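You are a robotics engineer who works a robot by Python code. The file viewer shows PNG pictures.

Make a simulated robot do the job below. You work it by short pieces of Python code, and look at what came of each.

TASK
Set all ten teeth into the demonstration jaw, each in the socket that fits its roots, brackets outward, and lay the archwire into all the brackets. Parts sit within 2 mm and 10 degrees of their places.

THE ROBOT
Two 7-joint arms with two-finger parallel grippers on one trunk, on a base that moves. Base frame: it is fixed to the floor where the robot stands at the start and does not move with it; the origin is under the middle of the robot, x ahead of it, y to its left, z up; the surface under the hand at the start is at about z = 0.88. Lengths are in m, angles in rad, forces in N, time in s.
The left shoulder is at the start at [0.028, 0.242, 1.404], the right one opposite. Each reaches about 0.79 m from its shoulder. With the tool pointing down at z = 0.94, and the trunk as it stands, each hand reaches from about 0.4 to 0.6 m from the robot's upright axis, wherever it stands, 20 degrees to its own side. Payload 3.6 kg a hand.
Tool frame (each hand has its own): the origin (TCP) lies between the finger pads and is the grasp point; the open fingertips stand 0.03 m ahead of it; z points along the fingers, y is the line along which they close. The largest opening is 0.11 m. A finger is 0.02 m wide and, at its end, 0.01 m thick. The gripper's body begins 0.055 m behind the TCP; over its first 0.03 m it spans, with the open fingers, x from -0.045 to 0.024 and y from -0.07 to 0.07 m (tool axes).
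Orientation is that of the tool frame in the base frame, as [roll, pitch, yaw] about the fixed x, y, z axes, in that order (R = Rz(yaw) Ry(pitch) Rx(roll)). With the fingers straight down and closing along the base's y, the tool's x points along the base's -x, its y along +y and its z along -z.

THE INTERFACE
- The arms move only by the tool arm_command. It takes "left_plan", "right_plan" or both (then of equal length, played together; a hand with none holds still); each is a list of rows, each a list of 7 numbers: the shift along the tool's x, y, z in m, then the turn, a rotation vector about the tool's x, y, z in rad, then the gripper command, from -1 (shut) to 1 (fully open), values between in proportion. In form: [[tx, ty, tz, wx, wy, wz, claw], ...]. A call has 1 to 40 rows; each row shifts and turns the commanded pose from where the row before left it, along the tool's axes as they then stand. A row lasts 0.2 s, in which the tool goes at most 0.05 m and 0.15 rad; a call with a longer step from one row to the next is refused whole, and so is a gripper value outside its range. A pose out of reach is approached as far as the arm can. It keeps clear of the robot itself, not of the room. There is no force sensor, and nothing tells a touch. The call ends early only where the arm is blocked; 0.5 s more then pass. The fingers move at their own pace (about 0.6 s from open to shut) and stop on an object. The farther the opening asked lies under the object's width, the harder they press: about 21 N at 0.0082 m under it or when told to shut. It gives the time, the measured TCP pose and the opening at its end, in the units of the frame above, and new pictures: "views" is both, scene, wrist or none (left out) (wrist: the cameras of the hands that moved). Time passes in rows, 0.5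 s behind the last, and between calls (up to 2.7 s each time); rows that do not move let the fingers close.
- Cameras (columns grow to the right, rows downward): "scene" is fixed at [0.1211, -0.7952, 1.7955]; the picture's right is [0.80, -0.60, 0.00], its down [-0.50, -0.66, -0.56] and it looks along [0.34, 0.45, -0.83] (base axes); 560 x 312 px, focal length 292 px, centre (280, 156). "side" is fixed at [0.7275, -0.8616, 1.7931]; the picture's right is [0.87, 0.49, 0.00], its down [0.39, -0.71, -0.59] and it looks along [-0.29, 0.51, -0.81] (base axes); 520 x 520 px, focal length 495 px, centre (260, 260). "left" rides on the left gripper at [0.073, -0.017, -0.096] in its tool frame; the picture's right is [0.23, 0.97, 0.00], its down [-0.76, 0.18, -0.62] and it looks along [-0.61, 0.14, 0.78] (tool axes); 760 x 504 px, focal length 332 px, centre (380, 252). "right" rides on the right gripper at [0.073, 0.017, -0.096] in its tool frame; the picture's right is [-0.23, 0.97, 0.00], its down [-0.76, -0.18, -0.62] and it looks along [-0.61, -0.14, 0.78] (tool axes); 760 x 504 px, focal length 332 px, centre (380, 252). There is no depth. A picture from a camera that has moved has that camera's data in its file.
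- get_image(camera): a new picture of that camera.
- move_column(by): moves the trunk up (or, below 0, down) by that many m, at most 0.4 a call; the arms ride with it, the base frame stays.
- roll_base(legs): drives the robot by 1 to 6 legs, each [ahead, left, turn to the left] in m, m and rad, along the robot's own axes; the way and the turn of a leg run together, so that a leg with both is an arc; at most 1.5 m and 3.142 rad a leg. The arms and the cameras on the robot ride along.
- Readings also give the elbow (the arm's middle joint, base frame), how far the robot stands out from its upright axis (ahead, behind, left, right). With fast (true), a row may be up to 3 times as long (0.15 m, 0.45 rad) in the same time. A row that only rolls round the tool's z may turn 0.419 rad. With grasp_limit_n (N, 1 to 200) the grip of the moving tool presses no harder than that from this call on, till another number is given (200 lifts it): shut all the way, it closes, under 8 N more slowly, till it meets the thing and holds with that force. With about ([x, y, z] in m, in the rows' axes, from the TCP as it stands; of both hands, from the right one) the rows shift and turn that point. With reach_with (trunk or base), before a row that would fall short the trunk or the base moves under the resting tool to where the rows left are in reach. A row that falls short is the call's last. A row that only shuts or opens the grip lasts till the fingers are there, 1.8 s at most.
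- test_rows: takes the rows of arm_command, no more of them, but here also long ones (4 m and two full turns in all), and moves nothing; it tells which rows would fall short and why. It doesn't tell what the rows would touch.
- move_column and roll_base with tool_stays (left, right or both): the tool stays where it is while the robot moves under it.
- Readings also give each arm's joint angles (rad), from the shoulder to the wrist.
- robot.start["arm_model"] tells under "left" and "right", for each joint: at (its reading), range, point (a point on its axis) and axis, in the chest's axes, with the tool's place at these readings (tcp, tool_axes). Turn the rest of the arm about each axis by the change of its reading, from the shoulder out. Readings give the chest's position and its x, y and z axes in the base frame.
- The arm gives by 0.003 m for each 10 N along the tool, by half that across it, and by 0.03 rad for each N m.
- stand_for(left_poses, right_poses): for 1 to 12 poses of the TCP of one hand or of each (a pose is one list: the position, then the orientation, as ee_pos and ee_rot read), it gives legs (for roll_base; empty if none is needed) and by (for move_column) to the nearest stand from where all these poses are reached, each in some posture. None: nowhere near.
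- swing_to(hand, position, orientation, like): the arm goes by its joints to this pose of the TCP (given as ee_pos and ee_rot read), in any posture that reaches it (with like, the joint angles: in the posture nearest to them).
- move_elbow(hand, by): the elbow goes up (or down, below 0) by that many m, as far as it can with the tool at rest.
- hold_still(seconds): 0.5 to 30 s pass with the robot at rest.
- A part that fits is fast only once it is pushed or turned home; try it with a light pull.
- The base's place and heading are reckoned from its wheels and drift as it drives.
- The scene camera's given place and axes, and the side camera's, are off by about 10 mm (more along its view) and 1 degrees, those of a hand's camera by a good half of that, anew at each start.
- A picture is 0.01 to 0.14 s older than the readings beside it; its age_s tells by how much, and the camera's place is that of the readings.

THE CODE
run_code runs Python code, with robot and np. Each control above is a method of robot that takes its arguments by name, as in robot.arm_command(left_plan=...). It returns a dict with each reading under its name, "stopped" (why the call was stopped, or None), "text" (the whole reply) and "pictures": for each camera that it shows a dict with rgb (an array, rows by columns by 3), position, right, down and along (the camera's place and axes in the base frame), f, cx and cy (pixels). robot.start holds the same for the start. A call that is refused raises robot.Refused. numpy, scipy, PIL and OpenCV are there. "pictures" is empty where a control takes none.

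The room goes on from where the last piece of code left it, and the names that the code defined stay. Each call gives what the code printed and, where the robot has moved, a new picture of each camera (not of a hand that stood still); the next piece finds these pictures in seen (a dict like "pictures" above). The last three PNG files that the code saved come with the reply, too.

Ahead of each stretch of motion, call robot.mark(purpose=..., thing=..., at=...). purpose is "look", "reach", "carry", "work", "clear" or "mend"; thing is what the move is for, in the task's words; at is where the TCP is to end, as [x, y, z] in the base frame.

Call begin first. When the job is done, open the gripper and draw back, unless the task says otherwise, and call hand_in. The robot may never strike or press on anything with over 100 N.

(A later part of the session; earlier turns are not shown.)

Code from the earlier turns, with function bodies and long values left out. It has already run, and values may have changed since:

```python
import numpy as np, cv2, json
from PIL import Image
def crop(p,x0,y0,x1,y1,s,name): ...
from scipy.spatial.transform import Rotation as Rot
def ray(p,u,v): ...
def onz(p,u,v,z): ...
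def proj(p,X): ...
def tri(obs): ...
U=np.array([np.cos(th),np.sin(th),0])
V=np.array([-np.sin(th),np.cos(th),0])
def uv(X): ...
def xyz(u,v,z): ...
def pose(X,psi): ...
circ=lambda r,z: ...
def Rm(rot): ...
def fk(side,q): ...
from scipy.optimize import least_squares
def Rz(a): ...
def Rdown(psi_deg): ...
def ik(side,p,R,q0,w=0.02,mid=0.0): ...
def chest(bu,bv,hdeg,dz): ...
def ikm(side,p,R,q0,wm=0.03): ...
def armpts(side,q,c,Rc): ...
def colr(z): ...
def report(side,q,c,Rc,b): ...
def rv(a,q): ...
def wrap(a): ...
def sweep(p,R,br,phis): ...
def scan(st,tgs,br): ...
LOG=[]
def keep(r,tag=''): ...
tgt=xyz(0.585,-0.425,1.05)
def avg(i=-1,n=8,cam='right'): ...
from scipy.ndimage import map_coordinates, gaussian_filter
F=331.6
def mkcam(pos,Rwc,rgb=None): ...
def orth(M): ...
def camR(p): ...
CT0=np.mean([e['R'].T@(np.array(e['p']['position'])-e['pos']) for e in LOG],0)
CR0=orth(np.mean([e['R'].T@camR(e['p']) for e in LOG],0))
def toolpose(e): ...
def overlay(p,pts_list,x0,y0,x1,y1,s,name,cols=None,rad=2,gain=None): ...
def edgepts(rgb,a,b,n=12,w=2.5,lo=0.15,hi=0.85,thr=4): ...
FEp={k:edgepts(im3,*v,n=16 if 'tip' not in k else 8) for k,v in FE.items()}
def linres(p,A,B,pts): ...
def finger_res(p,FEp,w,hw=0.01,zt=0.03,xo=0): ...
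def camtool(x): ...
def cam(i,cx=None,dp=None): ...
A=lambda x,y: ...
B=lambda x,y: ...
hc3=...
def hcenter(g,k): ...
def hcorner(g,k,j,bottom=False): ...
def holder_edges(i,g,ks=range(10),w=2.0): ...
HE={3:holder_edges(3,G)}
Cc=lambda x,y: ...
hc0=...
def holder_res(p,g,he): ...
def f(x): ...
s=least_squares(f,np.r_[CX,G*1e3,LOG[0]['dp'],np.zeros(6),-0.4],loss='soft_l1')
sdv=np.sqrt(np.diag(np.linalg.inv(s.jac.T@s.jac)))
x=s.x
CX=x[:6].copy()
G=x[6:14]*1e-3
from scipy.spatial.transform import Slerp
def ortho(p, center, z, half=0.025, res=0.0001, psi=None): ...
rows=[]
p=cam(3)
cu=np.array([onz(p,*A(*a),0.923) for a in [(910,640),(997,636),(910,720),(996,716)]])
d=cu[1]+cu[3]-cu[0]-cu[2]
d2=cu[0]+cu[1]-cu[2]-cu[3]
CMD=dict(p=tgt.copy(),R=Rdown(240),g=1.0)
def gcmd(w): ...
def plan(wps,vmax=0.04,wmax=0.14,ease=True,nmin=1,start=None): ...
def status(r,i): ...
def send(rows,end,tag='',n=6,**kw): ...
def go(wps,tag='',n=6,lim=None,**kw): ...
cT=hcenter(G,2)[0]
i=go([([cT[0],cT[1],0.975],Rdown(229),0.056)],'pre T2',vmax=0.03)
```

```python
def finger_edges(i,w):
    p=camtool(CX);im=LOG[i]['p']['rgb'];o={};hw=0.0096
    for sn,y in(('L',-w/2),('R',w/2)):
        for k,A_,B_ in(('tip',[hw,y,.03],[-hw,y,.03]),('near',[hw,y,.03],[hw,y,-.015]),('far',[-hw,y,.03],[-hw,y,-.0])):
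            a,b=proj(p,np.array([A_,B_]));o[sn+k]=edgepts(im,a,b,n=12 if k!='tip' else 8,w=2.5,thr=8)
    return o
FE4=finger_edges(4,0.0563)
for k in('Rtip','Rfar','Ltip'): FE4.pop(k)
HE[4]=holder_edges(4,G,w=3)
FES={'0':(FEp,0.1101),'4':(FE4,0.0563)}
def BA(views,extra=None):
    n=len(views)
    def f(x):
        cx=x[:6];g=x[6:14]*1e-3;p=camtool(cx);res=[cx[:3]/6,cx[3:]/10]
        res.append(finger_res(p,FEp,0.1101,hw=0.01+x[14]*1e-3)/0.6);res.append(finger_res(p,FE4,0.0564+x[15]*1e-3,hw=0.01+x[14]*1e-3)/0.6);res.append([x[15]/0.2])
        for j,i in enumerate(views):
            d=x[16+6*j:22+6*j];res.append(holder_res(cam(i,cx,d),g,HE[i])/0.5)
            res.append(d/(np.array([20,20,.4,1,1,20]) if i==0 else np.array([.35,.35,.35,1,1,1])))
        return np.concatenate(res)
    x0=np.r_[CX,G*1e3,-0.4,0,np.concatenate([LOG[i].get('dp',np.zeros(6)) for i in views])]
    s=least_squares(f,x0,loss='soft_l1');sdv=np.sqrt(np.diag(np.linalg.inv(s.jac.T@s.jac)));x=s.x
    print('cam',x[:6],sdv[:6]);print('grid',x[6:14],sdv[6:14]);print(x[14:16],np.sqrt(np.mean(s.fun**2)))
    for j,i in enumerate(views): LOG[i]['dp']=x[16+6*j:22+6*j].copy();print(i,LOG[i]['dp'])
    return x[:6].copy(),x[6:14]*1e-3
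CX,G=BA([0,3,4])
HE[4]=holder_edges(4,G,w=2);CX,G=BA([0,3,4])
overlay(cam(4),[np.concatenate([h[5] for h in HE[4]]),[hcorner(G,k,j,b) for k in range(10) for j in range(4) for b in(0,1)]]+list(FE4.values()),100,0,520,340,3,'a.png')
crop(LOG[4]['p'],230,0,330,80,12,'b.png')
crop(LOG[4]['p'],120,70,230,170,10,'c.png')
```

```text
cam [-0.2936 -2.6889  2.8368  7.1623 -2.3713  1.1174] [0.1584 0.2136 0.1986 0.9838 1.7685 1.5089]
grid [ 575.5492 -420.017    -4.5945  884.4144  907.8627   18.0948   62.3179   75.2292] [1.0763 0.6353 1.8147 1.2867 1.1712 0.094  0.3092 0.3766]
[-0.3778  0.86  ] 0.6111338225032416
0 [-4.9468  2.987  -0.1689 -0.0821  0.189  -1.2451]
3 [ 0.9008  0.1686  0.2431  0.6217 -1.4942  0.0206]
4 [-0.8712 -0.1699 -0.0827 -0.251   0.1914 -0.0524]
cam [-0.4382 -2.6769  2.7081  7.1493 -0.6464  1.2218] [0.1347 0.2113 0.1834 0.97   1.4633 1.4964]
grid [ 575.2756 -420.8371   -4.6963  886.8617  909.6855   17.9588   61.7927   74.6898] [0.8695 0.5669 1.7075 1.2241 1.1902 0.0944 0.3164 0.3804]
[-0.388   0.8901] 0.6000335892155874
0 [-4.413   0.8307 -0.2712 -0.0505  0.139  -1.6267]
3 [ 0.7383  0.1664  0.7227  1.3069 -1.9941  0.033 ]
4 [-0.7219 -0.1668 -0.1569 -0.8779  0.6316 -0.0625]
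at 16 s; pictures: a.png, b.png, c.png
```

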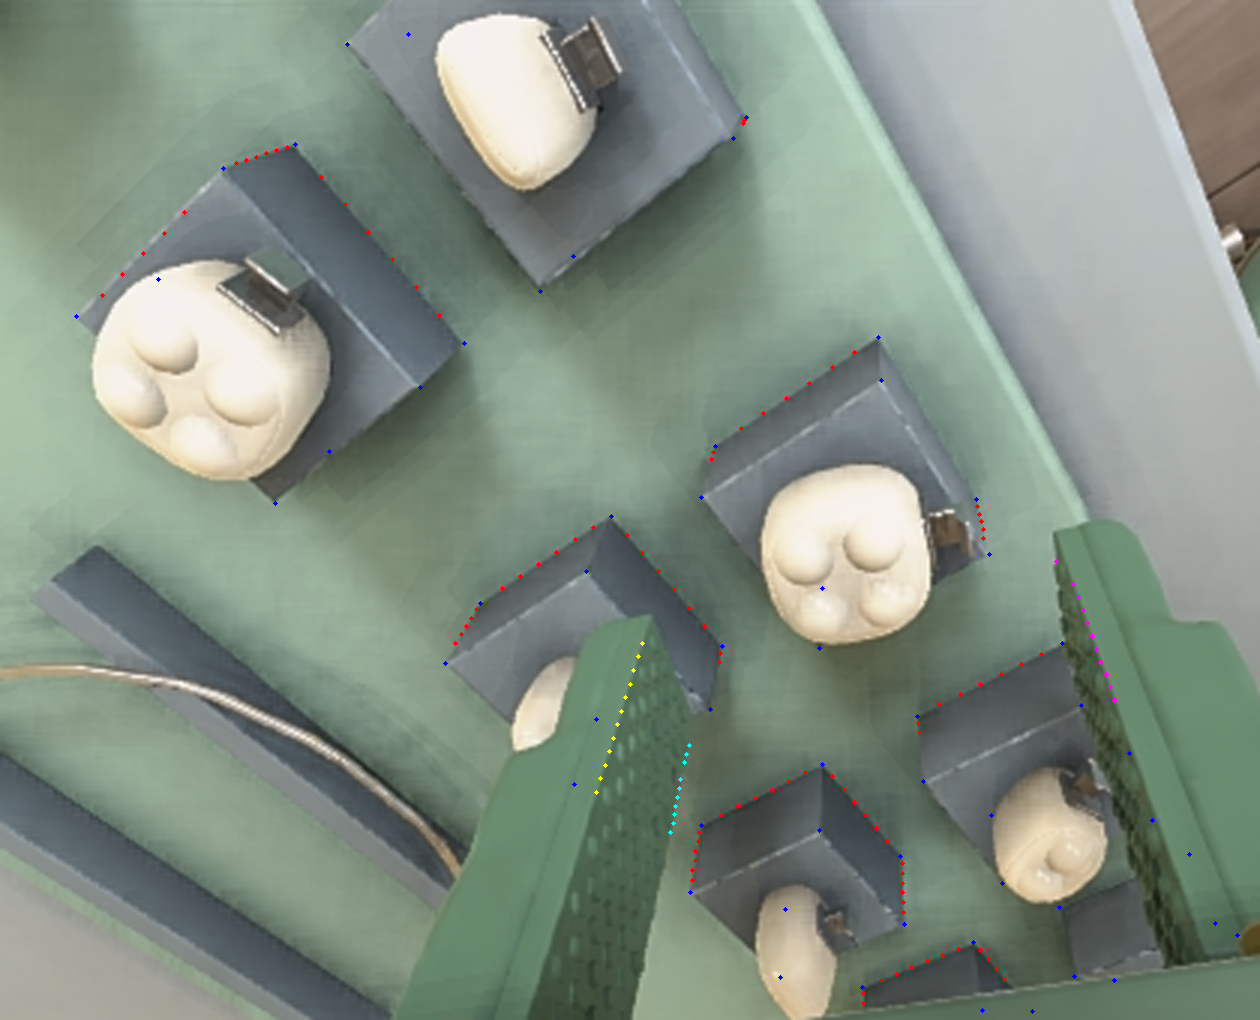

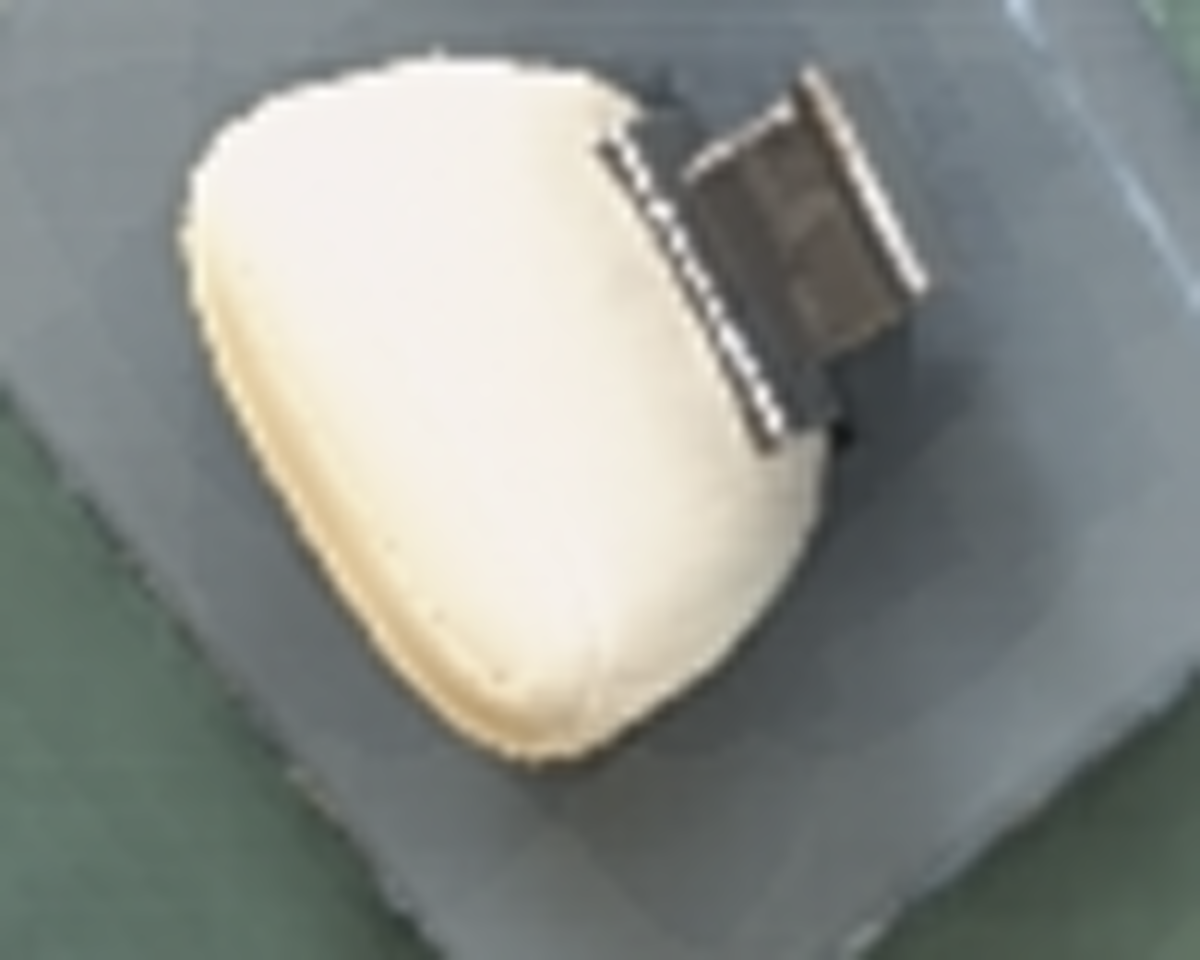

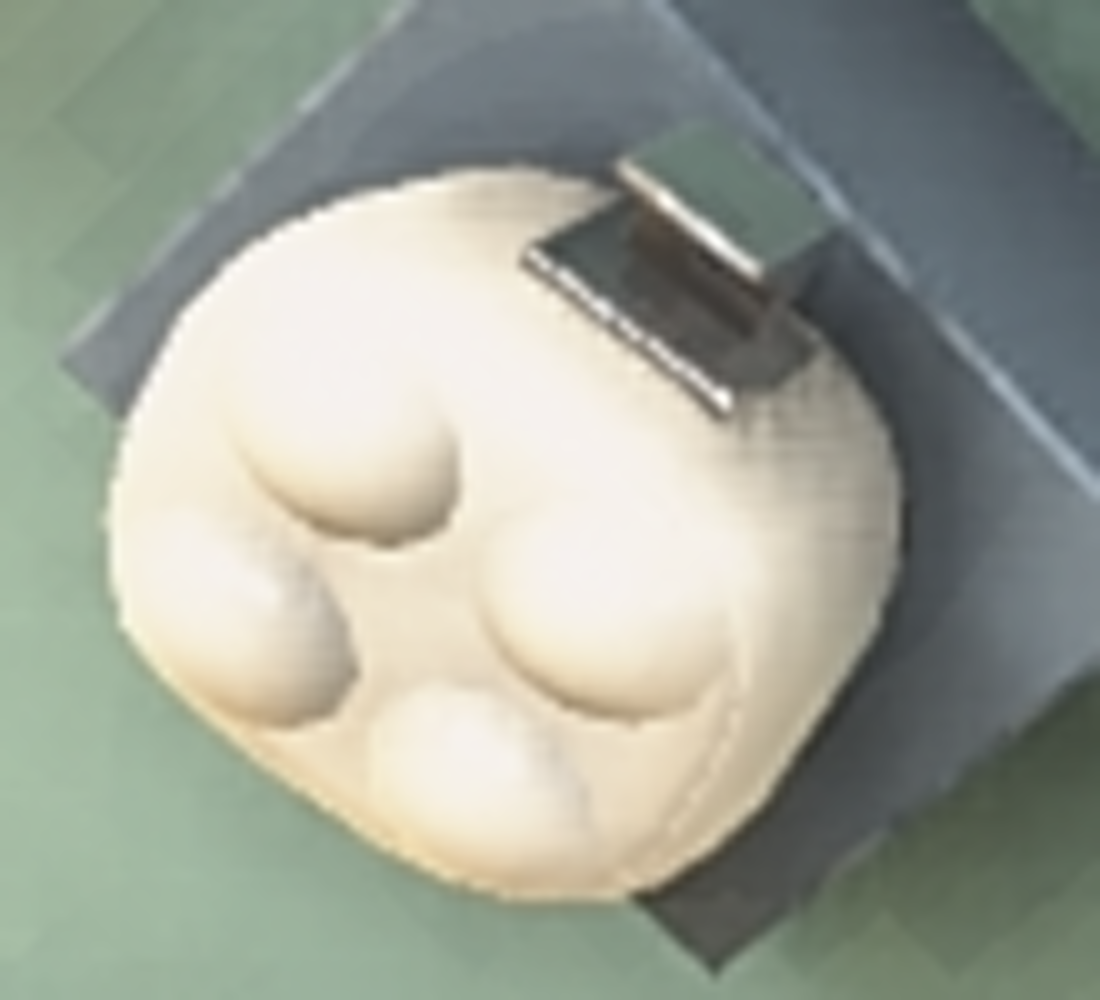

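```python
def holder_edges(i,g,ks=range(10),w=2.0):
    p=cam(i);out=[];im=gaussian_filter(p['rgb'].astype(np.float32),(0.5,0.5,0));raw=p['rgb'].astype(np.float32)
    for k in ks:
        cc_,Rg=hcenter(g,k);rel=Rg.T@(p['position']-cc_)
        vis=[rel[1]<-g[5],rel[0]<-g[5],rel[1]>g[5],rel[0]>g[5]];E=[]
        for j in range(4):
            j2=(j+1)%4
            E.append(((j,vis[j]),(j2,vis[j])))
            if vis[j]!=vis[j-1]: E.append(((j,False),(j,True)))
        for (j1,b1_),(j2,b2_) in E:
            X1,X2=hcorner(g,k,j1,b1_),hcorner(g,k,j2,b2_)
            if min((X1-p['position'])@p['along'],(X2-p['position'])@p['along'])<0.03: continue
            a,b=proj(p,np.array([X1,X2]))
            if np.linalg.norm(a-b)<8: continue
            pts=edgepts(raw,a,b,n=8,w=w,thr=12,lo=0.1,hi=0.9);good=[];cen=proj(p,cc_-[0,0,0.01])
            d=(b-a)/np.linalg.norm(b-a);nr=np.array([-d[1],d[0]])
            if (a-cen)@nr<0: nr=-nr
            for q in pts:
                s1=im[int(q[1]+3*nr[1]),int(q[0]+3*nr[0])];s2=im[int(q[1]-3*nr[1]),int(q[0]-3*nr[0])]
                if s1[1]-(s1[0]+s1[2])/2>8 and s2[2]>=s2[0]+2 and s2[1]<s2[2]+3 and not inhand(i,q+3*nr): good.append(q)
            if len(good)>=2: out.append((k,j1,b1_,j2,b2_,np.array(good)))
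    return out
def handmask(i):
    e=LOG[i]
    if 'hm' not in e:
        p=camtool(CX);m=np.zeros((504,760),np.uint8);w=e['w']
        for sg in(-1,1):
            X=np.array([[x,sg*(w/2+dy),z] for x in(-.0115,.0115) for z,dy in((.031,-.001),(.031,.012),(.005,.018),(-.05,.022),(-.05,-.001))])
            cv2.fillConvexPoly(m,cv2.convexHull(proj(p,X).astype(np.int32)),1)
        cv2.fillConvexPoly(m,np.array([[0,385],[760,280],[760,504],[0,504]],np.int32),1);e['hm']=m
    return e['hm']
def inhand(i,q): return handmask(i)[int(np.clip(q[1],0,503)),int(np.clip(q[0],0,759))]>0
for i in(0,3,4): HE[i]=holder_edges(i,G);print(i,sum(len(h[5]) for h in HE[i]))
def und(pts,k1,fs=0): 
    d=(pts-[380,252])/F;return [380,252]+F*d*(1+fs+k1*(d**2).sum(-1,keepdims=True))
def BA(views,k1free=False,ffree=False):
    def f(x):
        cx=x[:6];g=x[6:14]*1e-3;p=camtool(cx);k1=x[16]*1e-3;fs=x[17]*1e-3;res=[cx[:3]/6,cx[3:]/10,[x[16]/(100 if k1free else .01),x[17]/(100 if ffree else .01)]]
        for fe,w in((FEp,0.1102),(FE4,0.0566)): res.append(finger_res(p,{k:und(v,k1,fs) for k,v in fe.items()},w+x[15]*1e-3,hw=0.01+x[14]*1e-3)/0.6)
        for j,i in enumerate(views):
            d=x[18+6*j:24+6*j];res.append(holder_res(cam(i,cx,d),g,[h[:5]+(und(h[5],k1,fs),) for h in HE[i]])/0.5)
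            res.append(d/(np.array([20,20,.4,1,1,20]) if i==0 else np.array([.35,.35,.35,1,1,1])))
        return np.concatenate(res)
    x0=np.r_[CX,G*1e3,-0.4,0,0,0,np.concatenate([LOG[i].get('dp',np.zeros(6)) for i in views])]
    s=least_squares(f,x0,loss='soft_l1');sdv=np.sqrt(np.diag(np.linalg.inv(s.jac.T@s.jac)));x=s.x
    print('cam',x[:6],sdv[:6]);print('grid',x[6:14],sdv[6:14]);print('hw,dw,k1,fs',x[14:18],sdv[14:18],np.sqrt(np.mean(s.fun**2)),s.cost)
    for j,i in enumerate(views): print(i,x[18+6*j:24+6*j])
    return x
x=BA([0,3,4]);x2=BA([0,3,4],True,True)
```

```text
0 256
3 243
4 196
cam [ 0.6235 -2.3126  0.5271  7.66    1.2491  1.8362] [0.1778 0.2165 0.3181 0.9519 1.4054 1.4831]
grid [ 574.592  -422.1861   -4.341   888.3851  911.4565   17.9026   61.9756   74.8149] [0.7182 0.5744 1.6805 1.2442 1.144  0.0917 0.3139 0.3746]
hw,dw,k1,fs [-0.2415  1.7262  0.     -0.    ] [0.0438 0.2097 0.01   0.01  ] 0.8247516584441366 190.7957207784259
0 [-3.837   0.2823 -0.2728 -0.6142  0.0338 -1.1618]
3 [ 0.6174  0.2585  1.0965  1.3113 -1.7793  0.0646]
4 [-0.6079 -0.2587 -0.1812 -1.0295  1.5231 -0.098 ]
cam [ 0.7341 -2.2892  0.2724  7.5418  1.5645  1.8856] [0.2297 0.2252 0.4693 0.9808 1.4691 1.4997]
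grid [ 574.5822 -422.2213   -4.4336  888.6598  911.7003   17.8656   61.8572   74.6779] [0.6897 0.5755 1.6894 1.2935 1.1878 0.1036 0.3495 0.4168]
hw,dw,k1,fs [-0.2325  1.7184 -0.4562 -1.9998] [0.0455 0.214  1.3668 2.5393] 0.823009041056471 190.48055233969342
0 [-3.8698  0.0006 -0.2711 -0.8393  0.0998 -1.4775]
3 [ 0.5907  0.2503  1.0555  1.429  -1.8347  0.081 ]
4 [-0.582  -0.2503 -0.1805 -0.8042  1.2244 -0.1132]
at 16 s; pictures: none, as the robot has not moved
```

```python
def accept(x,views):
    global CX,G,DW,HW
    CX=x[:6].copy();G=x[6:14]*1e-3;HW=0.01+x[14]*1e-3;DW=x[15]*1e-3
    for j,i in enumerate(views): LOG[i]['dp']=x[18+6*j:24+6*j].copy()
accept(x,[0,3,4])
p0,p3,p4=cam(0),cam(3),cam(4)
C4=lambda x,y:(120+x/10,70+y/10);D4=lambda x,y:(290+x/5,90+y/5)
def rel(k,X,beta=None):
    c_,Rg=hcenter(G,k);d=np.array(X)-c_
    if beta is not None: d=Rz(np.radians(beta)).T@d
    return (d*1e3).round(1)
for nm,a,b in [('base1',(283,148),(527,256)),('base2',(337,220),(730,410)),('lip1',(333,118),(620,166)),('lip2',(369,170),(762,273))]:
    X,e=tri([(p3,*A(*a)),(p4,*C4(*b))]);print(nm,rel(8,X,173),e)
print('lipbottom',[rel(8,onz(p4,*C4(*b),G[4]+z),173) for b in((700,120),(838,225)) for z in (0.002,0.004,0.006)])
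for a,b in [((910,640),(388,474)),((997,636),(507,452)),((910,720),(415,572)),((996,716),(527,552))]:
    X,e=tri([(p3,*A(*a)),(p4,*D4(*b))]);print('cusp',rel(2,X,139),e)
print('T3 base/lip',[rel(3,onz(p4,230+b[0]/12,b[1]/12,G[4]+z),160) for b,z in(((610,140),0.011),((775,445),0.011),((808,72),0.010),((922,290),0.010))])
overlay(p4,[],385,155,440,205,16,'a.png',gain=0.7)
overlay(p3,[],400,110,445,160,16,'b.png',gain=0.7)
```

```text
base1 [13.4  3.6 13.4] [0.0002, 0.0002]
base2 [12.8 -4.7 12.6] [0.0001, 0.0001]
lip1 [20.3  1.9 14.9] [0.0001, 0.0001]
lip2 [19.6 -3.6 13.7] [0.0001, 0.0001]
lipbottom [array([17.5,  3.6,  2. ]), array([18.6,  3.1,  4. ]), array([19.6,  2.6,  6. ]), array([17.6, -2.6,  2. ]), array([18.6, -3. ,  4. ]), array([19.6, -3.5,  6. ])]
cusp [-6.   4.3 16.9] [0.0004, 0.0004]
cusp [ 5.4  4.3 17.2] [0.0002, 0.0002]
cusp [-6.1 -6.2 17.3] [0.0002, 0.0002]
cusp [ 5.3 -5.4 19.2] [0.0002, 0.0002]
T3 base/lip [array([ 6.7,  3.3, 11. ]), array([ 5.4, -5.2, 11. ]), array([12.6,  1.3, 10. ]), array([11.8, -4.8, 10. ])]
at 16 s; pictures: a.png, b.png
```

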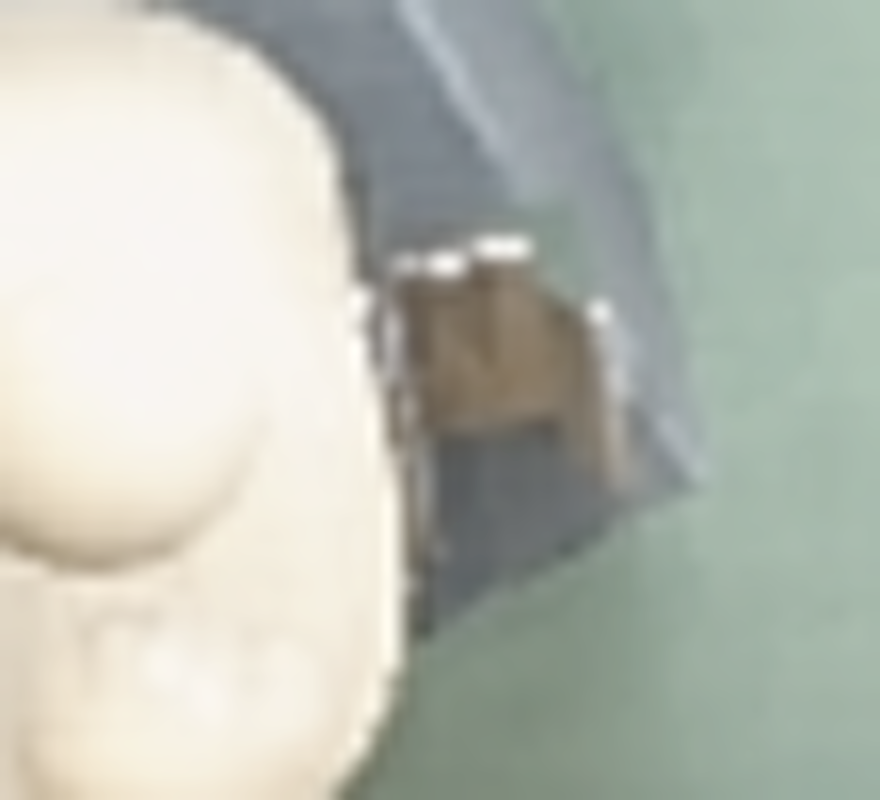

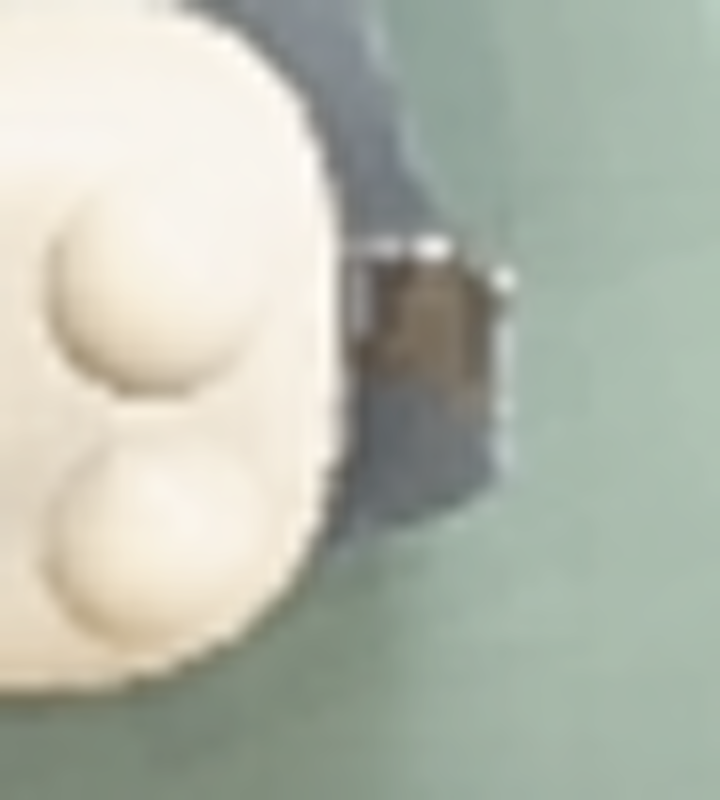

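```python
def rebase(i,k=0.6):
    pos,R=toolpose(LOG[i]);CMD['p']=CMD['p']+k*(pos-CMD['p'])
    CMD['R']=Rot.from_rotvec(0.3*Rot.from_matrix(R@CMD['R'].T).as_rotvec()).as_matrix()@CMD['R']
print([rel(2,onz(p4,385+a/16,155+b/16,G[4]+0.013),139) for a,b in((598,310),(628,487),(368,295),(425,560))])
rebase(4,1.0)
def bdir(beta): return np.array([np.cos(np.radians(beta)),np.sin(np.radians(beta)),0])
beta=140;cT=hcenter(G,2)[0]
pg=cT+bdir(beta)*0.0031+[0,0,0.037]
robot.mark(purpose='reach',thing='first molar',at=pg.tolist())
i=go([(pg,Rdown(beta+90),0.046)],'at T2',vmax=0.015)
HE[i]=holder_edges(i,G,w=3)
overlay(cam(i),[[hcorner(G,k,j,b) for k in range(10) for j in range(4) for b in(0,1)]],300,120,500,290,5,'a.png')
```

```text
[array([19.9,  2.2, 13. ]), array([19.9, -3.8, 13. ]), array([13.3,  4.2, 13. ]), array([13.5, -4.8, 13. ])]
#5 t=17.3 stopped: None uv [ 0.5729 -0.4197  0.9479] err mm [ 1.7  1.  -0.6] rot mrad [ 1.9 -3.3 -2.7] w 0.0454 q [-0.53  0.28  1.1   1.92  1.48 -2.29 -0.65] Lelb v 0.297 chest z 1.3452
at 17 s; pictures: scene, right, side, a.png
```

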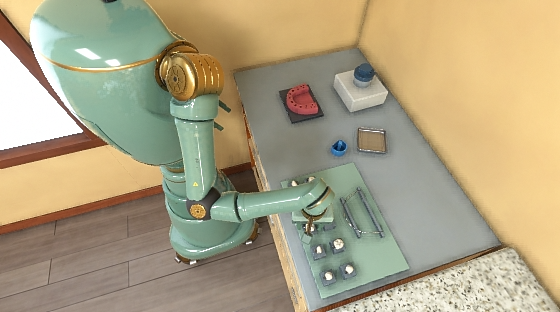

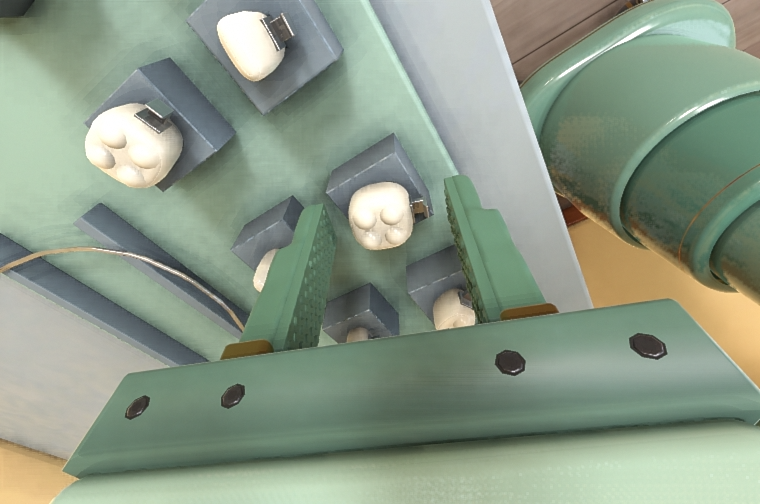

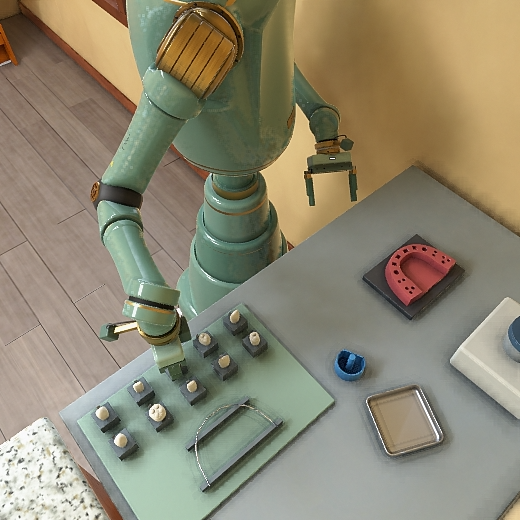

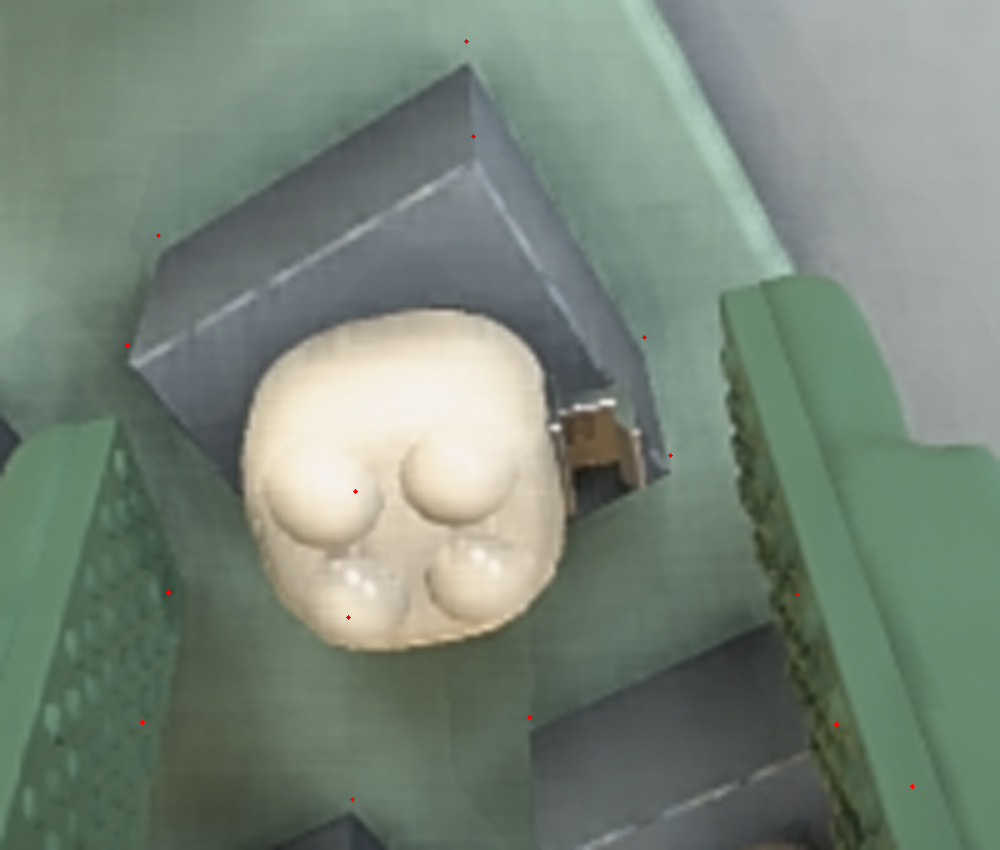

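```python
def pnp_holder(i,g,free=(3,3,3,1.5,1.5,3),it=3):
    for k_ in range(it):
        HE[i]=holder_edges(i,g,w=4 if k_==0 and it>2 else 2)
        s=least_squares(lambda d:np.r_[holder_res(cam(i,None,d),g,HE[i])/0.5,d/np.array(free)],LOG[i].get('dp',np.zeros(6)),loss='soft_l1');LOG[i]['dp']=s.x
    return s.x,np.sqrt(np.mean(s.fun**2))*0.5,len(s.fun)
LOG[5]['dp']=np.array([-1.5,-1,0,0,0,0.])
print(pnp_holder(5,G))
def seenpose(i):
    pos,R=toolpose(LOG[i]);dp=LOG[i]['dp'];return pos+dp[:3]*1e-3,Rot.from_rotvec(dp[3:6]*1e-3).as_matrix()@R
raw={3:tgt,4:LOG[4]['cmd']['p'],5:LOG[5]['cmd']['p']-(toolpose(LOG[4])[0]-LOG[4]['cmd']['p'])}
for i in(3,4,5):
    e=LOG[i];t,R,_,_=fk('right',e['q']);pc=np.array(e['p']['position'])-camR(e['p'])@CR0.T@CT0
    print(i,'seen',(seenpose(i)[0]-raw[i])*1e3,'ee',(e['pos']-raw[i])*1e3,'cam',(pc-raw[i])*1e3,'fk',(e['cp']+e['cR']@t-raw[i])*1e3,e['cp'])
g=robot.get_image(camera='right')['pictures']['right'];print(g['position'],LOG[5]['p']['position'])
```

```text
(array([-0.9915, -0.8557,  0.0468, -4.3526,  5.0392,  0.2935]), np.float64(0.4773266461652989), 156)
3 seen [-0.0869  1.0949  0.1952] ee [-0.8526  0.2385 -0.9   ] cam [-0.6013  1.4401 -0.924 ] fk [-0.5034 -1.4076  0.331 ] [ 0.2153 -0.0472  1.3454]
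4 seen [-1.4092  0.2314 -0.5047] ee [-0.8998 -0.2218 -0.1   ] cam [-0.586   1.2442 -0.4519] fk [-1.232  -0.9817  0.7855] [ 0.2154 -0.047   1.3452]
5 seen [-0.1194  0.5875 -0.8364] ee [ 0.6513  0.6095 -0.0801] cam [ 1.0732  2.2234 -1.7242] fk [ 0.0378 -0.4657 -0.0516] [ 0.2155 -0.0471  1.3452]
[ 0.3246 -0.6407  1.0435] [ 0.3246 -0.6407  1.0435]
at 17 s; pictures: none, as the robot has not moved
```

```python
off=toolpose(LOG[4])[0]-LOG[4]['cmd']['p'];Roff=Rot.from_rotvec(0.3*Rot.from_matrix(toolpose(LOG[4])[1]@LOG[4]['cmd']['R'].T).as_rotvec()).as_matrix()
CMD['p']=CMD['p']-off;CMD['R']=Roff.T@CMD['R'];LOG[5]['cmd']=dict(CMD);LOG[3]['cmd']=dict(p=tgt,R=Rdown(240),g=1)
CT0=np.mean([e['R'].T@(np.array(e['p']['position'])-e['pos']) for e in LOG],0)*0+CT0
CTg=np.mean([e['R'].T@(np.array(e['p']['position'])-e['pos']) for e in LOG],0);CRg=orth(np.mean([e['R'].T@camR(e['p']) for e in LOG],0));print(CTg)
def readpose(e):
    R=orth(e['R']+camR(e['p'])@CRg.T);return (e['pos']+np.array(e['p']['position'])-R@CTg)/2,R
def toolpose(e):
    p_,R_=readpose(e)
    if 'cmd' in e and not e.get('contact'): return 0.4*p_+0.6*e['cmd']['p'],orth(0.4*R_+0.6*e['cmd']['R'])
    return p_,R_
def status(r,i):
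    pos,R=readpose(LOG[i]);er=Rot.from_matrix(R@CMD['R'].T).as_rotvec()
    print('#%d t=%.1f'%(i,r['time_s']),'stopped:',r['stopped'],'uv',uv(pos),'err mm',((pos-CMD['p'])*1e3).round(1),'rot mrad',(er*1e3).round(1),'w',r['right_width'],'q',np.round(r['right_joint angles'],2),'Lelb v',uv(np.array(r['left_elbow']))[1].round(3),'chest z',r['chest position'][2])
for i in(3,4,5): LOG[i]['dp']=np.zeros(6)
x=BA([0,3,4,5]);accept(x,[0,3,4,5])
for i in(0,3,4,5): HE[i]=holder_edges(i,G)
x=BA([0,3,4,5]);accept(x,[0,3,4,5])
def intool(i,X):
    pos,R=seenpose(i) if 'dp' in LOG[i] else toolpose(LOG[i]);return (np.asarray(X)-pos)@R
print('holder top centre in tool',intool(5,hcenter(G,2)[0])*1e3)
D5=lambda x,y:(300+x/5,120+y/5)
p3,p4,p5=cam(3),cam(4),cam(5)
for a,b,c_ in [((910,640),(388,474),(324,493)),((997,636),(507,452),(460,472)),((910,720),(415,572),(357,604)),((996,716),(527,552),(478,580))]:
    X,e=tri([(p3,*A(*a)),(p4,*D4(*b)),(p5,*D5(*c_))]);print('cusp',rel(2,X,140),intool(5,X)*1e3,e)
print([intool(5,onz(p5,*D5(*a),G[4]+0.013))*1e3 for a in((637,431),(645,487),(553,428),(575,515))])
```

```text
[ 0.0743  0.0181 -0.0963]
cam [ 0.5334 -2.2786  0.3614  7.7331  2.6906  2.0071] [0.1723 0.211  0.3069 0.9085 1.1991 1.4669]
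grid [ 575.0768 -422.422    -4.0823  889.1314  911.9909   17.8843   61.9089   74.7096] [0.3677 0.4209 1.6352 0.8777 0.8046 0.0742 0.2557 0.3028]
hw,dw,k1,fs [-0.2457  1.7793  0.0001 -0.0001] [0.0438 0.2087 0.01   0.01  ] 0.8357185177966667 235.49630412366898
0 [-2.7485 -0.2965 -0.2824 -0.4062 -0.2121 -1.2392]
3 [ 0.5911  0.6334  0.7792  2.4218 -1.68    0.5211]
4 [-0.5351 -0.1285 -0.0108 -0.478   0.3884  0.0734]
5 [-0.0074 -0.219  -0.1423 -1.5659  0.8796 -0.7045]
cam [ 0.5222 -2.2578  0.3431  7.8339  2.8553  2.1041] [0.1727 0.2114 0.3078 0.9102 1.2087 1.4691]
grid [ 575.085  -422.461    -3.9957  889.1418  911.9884   17.8871   61.9155   74.7081] [0.3662 0.4228 1.6372 0.8805 0.8069 0.0747 0.2577 0.305 ]
hw,dw,k1,fs [-0.246   1.7876  0.0001 -0.0001] [0.0439 0.209  0.01   0.01  ] 0.8557936945096543 244.3896053166671
0 [-2.7207 -0.308  -0.2879 -0.3729 -0.2529 -1.1469]
3 [ 0.5532  0.6467  0.8801  2.2261 -1.7549  0.6168]
4 [-0.5244 -0.1125 -0.0151 -0.6213  0.3649 -0.0461]
5 [-0.0038 -0.2449 -0.1416 -1.5405  0.8523 -0.608 ]
holder top centre in tool [ 0.6016 -2.6022 36.3672]
cusp [-5.8  4.6 17.8] [ 5.2189 -8.3903 18.5507] [0.0003, 0.0004, 0.0001]
cusp [ 5.5  4.6 18.6] [ 5.2168  2.9198 17.8062] [0.0001, 0.0003, 0.0002]
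cusp [-5.8 -5.4 19.5] [-4.8218 -8.4182 16.9183] [0.0002, 0.0005, 0.0005]
cusp [ 5.2 -5.1 20.3] [-4.4667  2.5619 16.0542] [0.0002, 0.0002, 0.0001]
[array([ 2.2263, 17.5354, 23.3542]), array([-3.364 , 17.4161, 23.3519]), array([ 4.0651, 10.7998, 23.3595]), array([-4.8455, 11.1533, 23.3555])]
at 17 s; pictures: none, as the robot has not moved
```

```python
def grip(w,lim=None,tag='',n=6):
    g=gcmd(w);end=dict(CMD);end['g']=g
    return send([[0,0,0,0,0,0,g]],end,tag,n,**({'grasp_limit_n':lim} if lim else {}))
i=grip(0,12,'closed T2')
crop(LOG[i]['p'],300,120,500,290,5,'a.png')
```

```text
#6 t=18.3 stopped: None uv [ 0.5721 -0.4207  0.948 ] err mm [-0.2  0.7 -0.8] rot mrad [ 1.5 -0.8 -1. ] w 0.0328 q [-0.53  0.28  1.11  1.92  1.49 -2.29 -0.65] Lelb v 0.297 chest z 1.3452
at 18 s; pictures: scene, right, side, a.png
```

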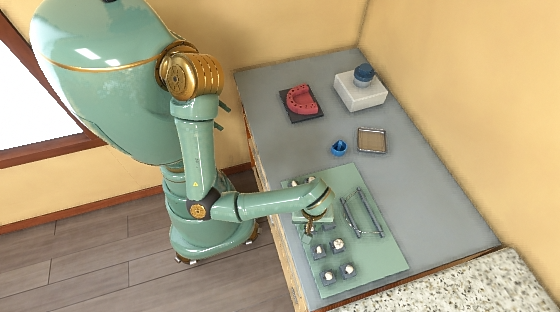

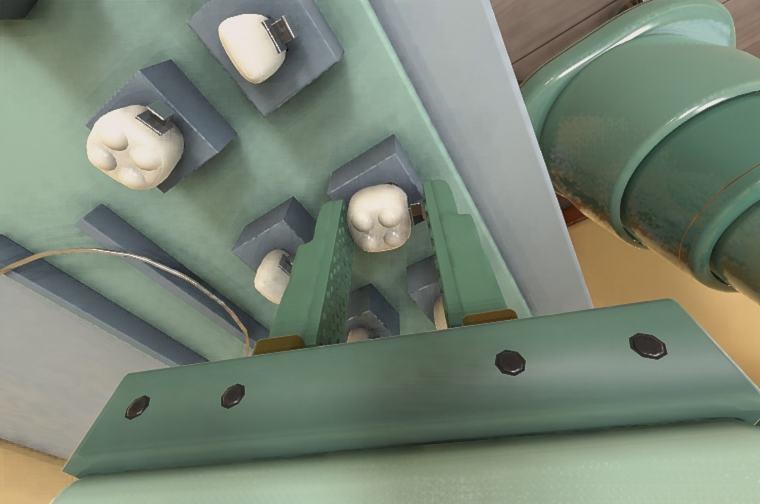

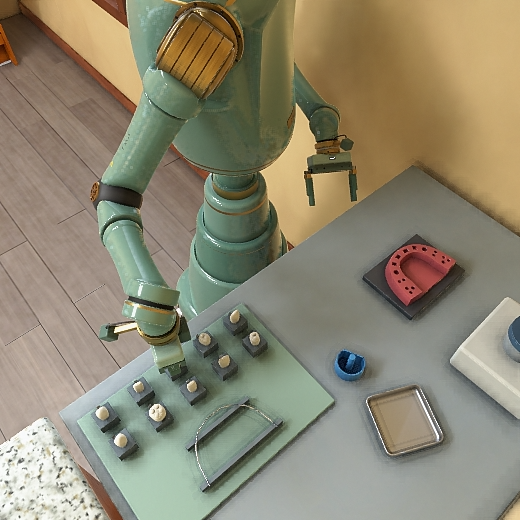

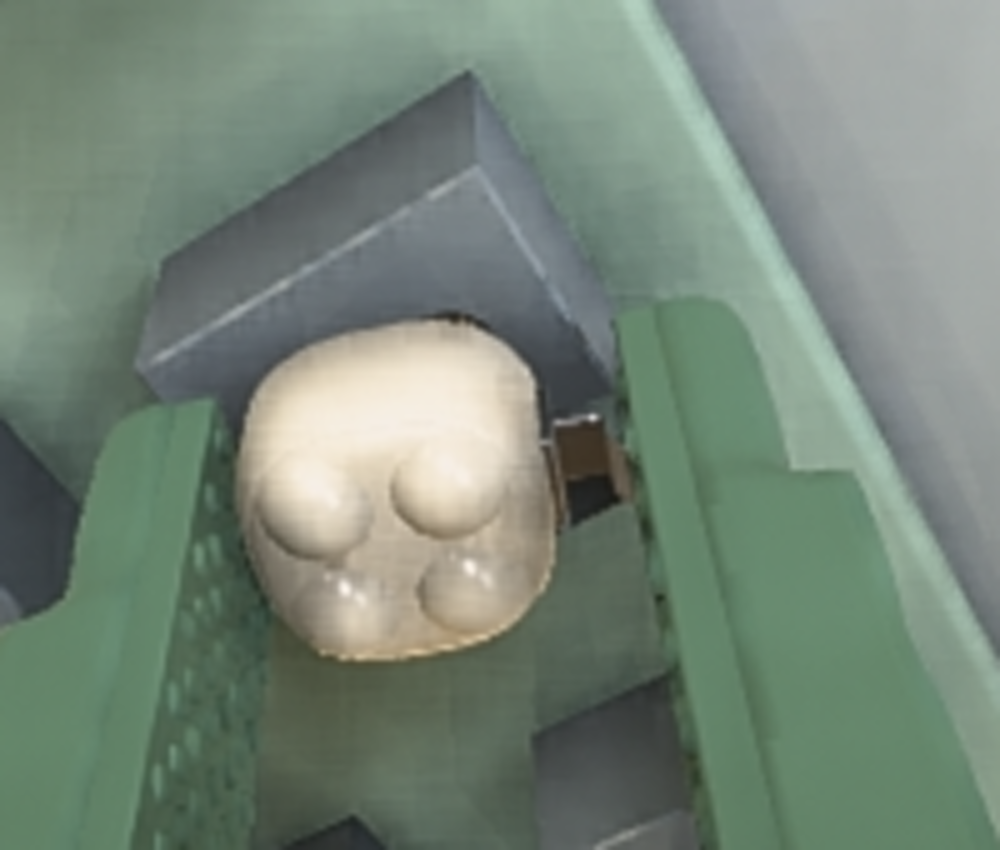

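```python
robot.mark(purpose='carry',thing='first molar',at=[0.769,-0.112,0.95])
i=go([(CMD['p']+[0,0,0.05],None,None)],'lift T2',vmax=0.015)
crop(LOG[i]['p'],300,90,500,270,5,'a.png')
```

```text
#7 t=19.7 stopped: None uv [ 0.5734 -0.4207  0.9991] err mm [1.  0.3 0.3] rot mrad [ 1.7 -1.3 -2.5] w 0.0328 q [-0.65  0.37  1.15  2.02  1.74 -2.41 -0.44] Lelb v 0.297 chest z 1.3453
at 20 s; pictures: scene, right, side, a.png
```

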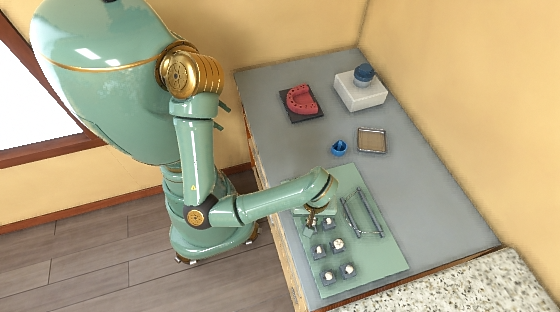

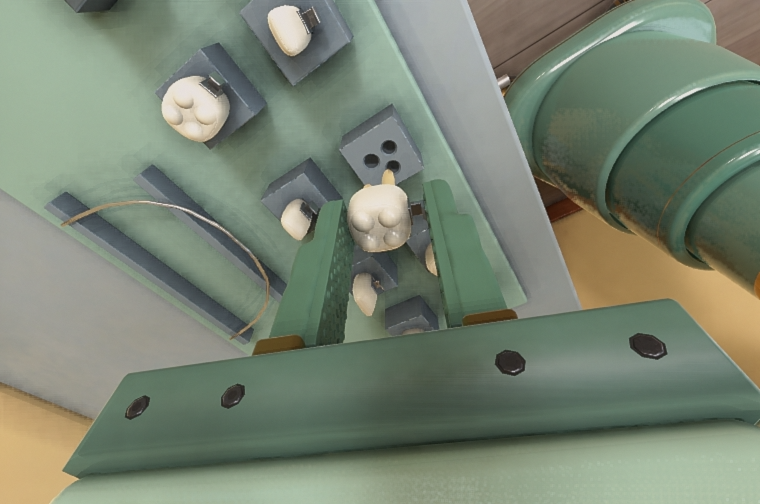

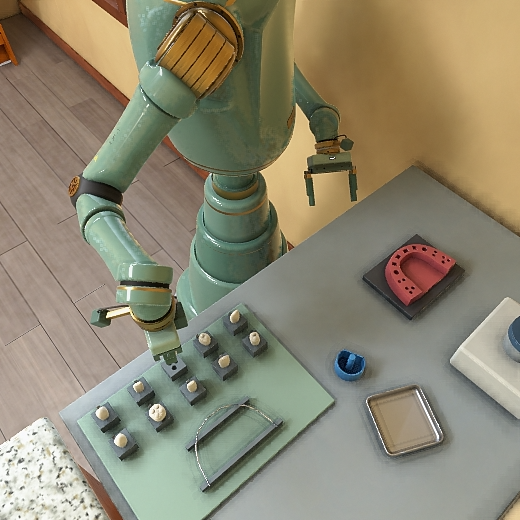

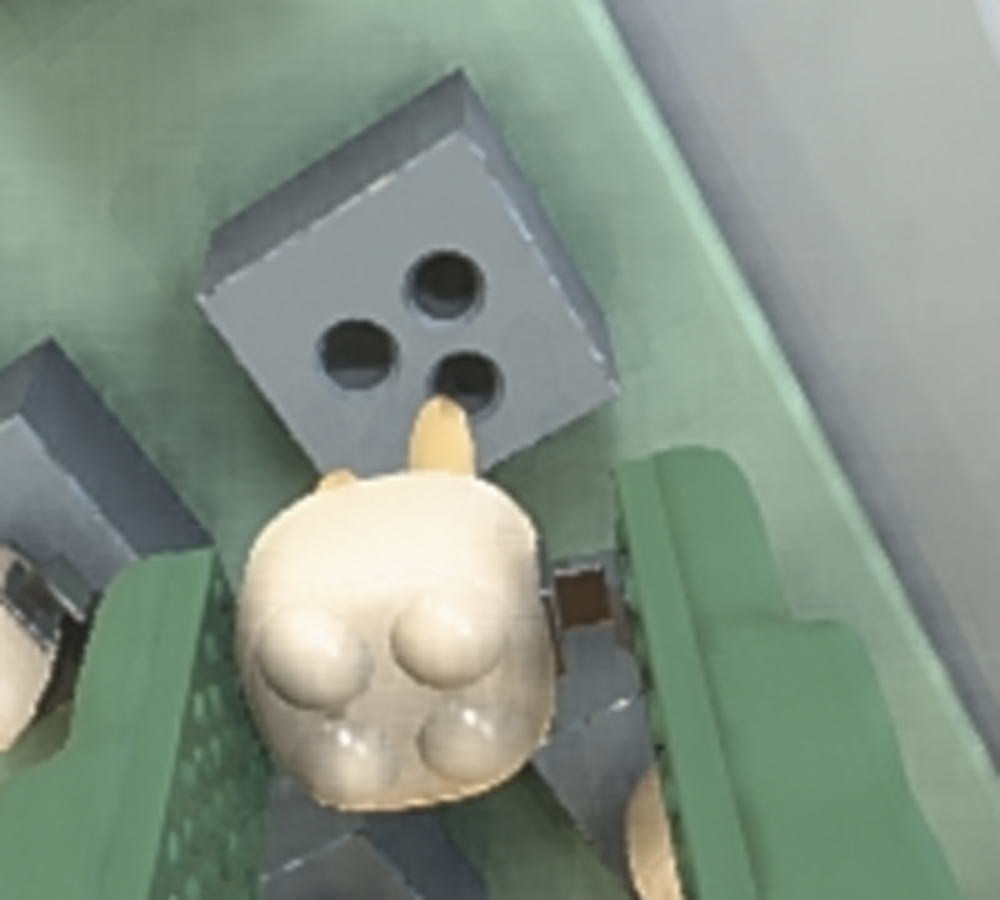

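```python
LOG[6]['dp']=np.zeros(6);LOG[7]['dp']=np.zeros(6)
for i in(6,7): HE[i]=holder_edges(i,G,w=3)
x=BA([0,3,4,5,6,7]);accept(x,[0,3,4,5,6,7])
def ortho2(p,center,z,half=0.02,res=0.00005,ex=None,ey=None):
    # ex: world direction of picture right, ey: of picture down
    ex=-V if ex is None else ex;ey=-U if ey is None else ey
    n=int(round(2*half/res));g=(np.arange(n)+.5)*res-half
    X=np.array([center[0],center[1],z])[None,None,:]+g[:,None,None]*ey+g[None,:,None]*ex
    q=proj(p,X).astype(np.float32)-0.5
    return cv2.remap(p['rgb'],q[...,0],q[...,1],cv2.INTER_CUBIC)
def gridded(a,res,step=0.005,col=(0,255,255)):
    a=a.copy();n=a.shape[0];c=n/2
    for k in range(-int(c*res/step),int(c*res/step)+1):
        for l in range(-int(c*res/step),int(c*res/step)+1):
            cv2.circle(a,(int(c+k*step/res),int(c+l*step/res)),3 if k==l==0 else 1,col,-1)
    return a
b=bdir(140);xx=bdir(230)
Image.fromarray(gridded(ortho2(cam(7),hcenter(G,2)[0],G[4],ex=b,ey=-xx),0.00005)).save('a.png')
J1=lambda x,y:(490+x/5,70+y/5);J2=lambda x,y:(540+x/5,80+y/5)
jp=[((328,349),(229,427)),((362,381),(265,464)),((462,266),(392,337)),((590,202),(553,262)),((718,204),(705,263)),((832,256),(832,322)),((886,335),(886,408)),((864,438),(851,531)),((778,548),(737,648)),((828,551),(798,654)),((683,654),(620,765)),((752,640),(700,749)),((712,690),(649,801))]
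for a,b_ in jp:
    X,e=tri([(cam(1),*J1(*a)),(cam(2),*J2(*b_))]);print(uv(X),e)
```

```text
cam [ 0.5193 -2.2845  0.3316  7.6773  2.9356  1.9845] [0.1667 0.2039 0.2949 0.862  0.9575 1.4444]
grid [ 574.8906 -422.3382   -3.1541  889.4386  912.1572   17.869    61.8037   74.6053] [0.2966 0.3866 1.5781 0.8718 0.7897 0.0789 0.273  0.3251]
hw,dw,k1,fs [-0.2464  1.7876  0.0001 -0.0001] [0.0438 0.2067 0.01   0.01  ] 0.9374238171173449 349.98429233155355
0 [-2.8914 -0.4301 -0.4312 -0.3424 -0.2055 -0.4135]
3 [ 0.515   0.8793  0.7593  2.6191 -1.6353  1.3269]
4 [-0.5781  0.1311  0.0019 -0.5037  0.351   0.5576]
5 [-0.0526  0.0039 -0.094  -1.4384  0.8448 -0.0451]
6 [ 0.15   -0.4131 -0.1983 -0.2896  0.5451 -0.7558]
7 [-0.0769 -0.2174  0.1916  0.2532 -0.4519 -0.9398]
[0.7366 0.0529 0.9093] [0.0003, 0.0003]
[0.7398 0.0633 0.9091] [0.0001, 0.0001]
[0.7151 0.0649 0.9115] [0.0001, 0.0001]
[0.6976 0.0778 0.9131] [0.0003, 0.0003]
[0.6901 0.1005 0.9122] [0.0004, 0.0004]
[0.6904 0.1294 0.9098] [0.0004, 0.0004]
[0.6983 0.1541 0.9066] [0.0006, 0.0006]
[0.7153 0.1599 0.9144] [0.0001, 0.0001]
[0.74   0.1674 0.9098] [0.0002, 0.0002]
[0.7363 0.1732 0.9143] [0.0002, 0.0002]
[0.7653 0.164  0.914 ] [0.0002, 0.0002]
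[0.7581 0.1768 0.9124] [0.0002, 0.0002]
[0.771  0.1801 0.9108] [0.0003, 0.0003]
at 20 s; pictures: a.png
```

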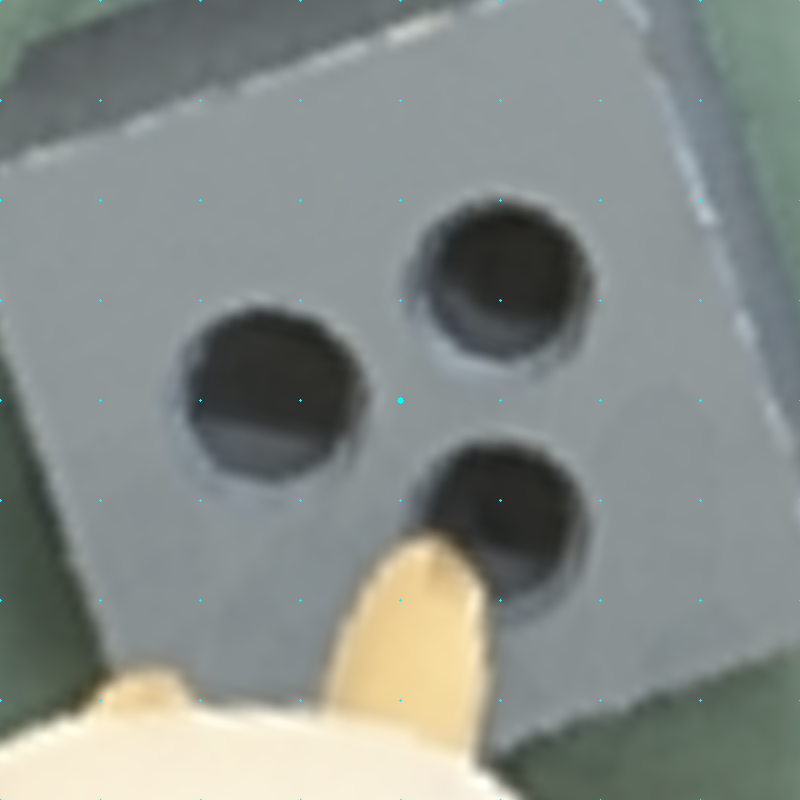

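```python
def onplane(p,u,v,n,d):
    o,dd=ray(p,u,v);n=np.array(n,float);return o+dd*(d-o@n)/(dd@n)
ct=camtool(CX)
hole0=hcenter(G,2)[0]+b*0.0-xx*0.00025
print('holder centre in tool at close',intool(6,hole0)*1e3)
print('buccal tip',onplane(ct,300+441/5,90+397/5,[1,0,0],0.0066+0.0013)*1e3,'palatal',onplane(ct,300+340/5,90+470/5,[1,0,0],0.0006+0.0013)*1e3)
ZJ=0.912
JP=np.array([(onz(cam(1),*J1(*a),ZJ)+onz(cam(2),*J2(*b_),ZJ))/2 for a,b_ in jp]);print(uv(JP))
d=(JP[11]+JP[12])/2-JP[10];d2=JP[12]-JP[11];bLM=(np.degrees(np.arctan2(d[1],d[0]))+np.degrees(np.arctan2(d2[1],d2[0]))+90)/2
cLM=JP[10:13].mean(0)-bdir(bLM)*0.00113;print(bLM,uv(cLM),np.linalg.norm(d),np.linalg.norm(d2))
# path test
pre=cLM+bdir(bLM)*0.003+[0,0,0.036+0.04]
def via(u,v,z): return xyz(u,v,z)
wps=[(via(0.63,-0.33,1.015),Rdown(222),None),(via(0.70,-0.10,1.02),Rdown(200),None),(via(0.75,0.11,1.01),Rdown(175),None),(pre,Rdown(bLM+90),None)]
rows,end=plan(wps,vmax=0.045);print(len(rows));print(robot.test_rows(right_plan=rows)['text'])
```

```text
holder centre in tool at close [-0.1161 -2.3965 36.1026]
buccal tip [ 7.9     2.4794 54.4542] palatal [ 1.9    -9.2433 55.8607]
[[0.7361 0.0511 0.912 ]
 [0.7392 0.0613 0.912 ]
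 [0.715  0.0646 0.912 ]
 [0.6977 0.0787 0.912 ]
 [0.6901 0.1007 0.912 ]
 [0.6904 0.1274 0.912 ]
 [0.698  0.1486 0.912 ]
 [0.7156 0.1625 0.912 ]
 [0.7395 0.165  0.912 ]
 [0.7367 0.1757 0.912 ]
 [0.7659 0.1662 0.912 ]
 [0.7582 0.1773 0.912 ]
 [0.7707 0.1787 0.912 ]]
76.06864045420573 [0.765  0.1729 0.912 ] 0.011871284052239951 0.012579761387206092
16
every row is in reach
at 20 s; pictures: scene, side
```

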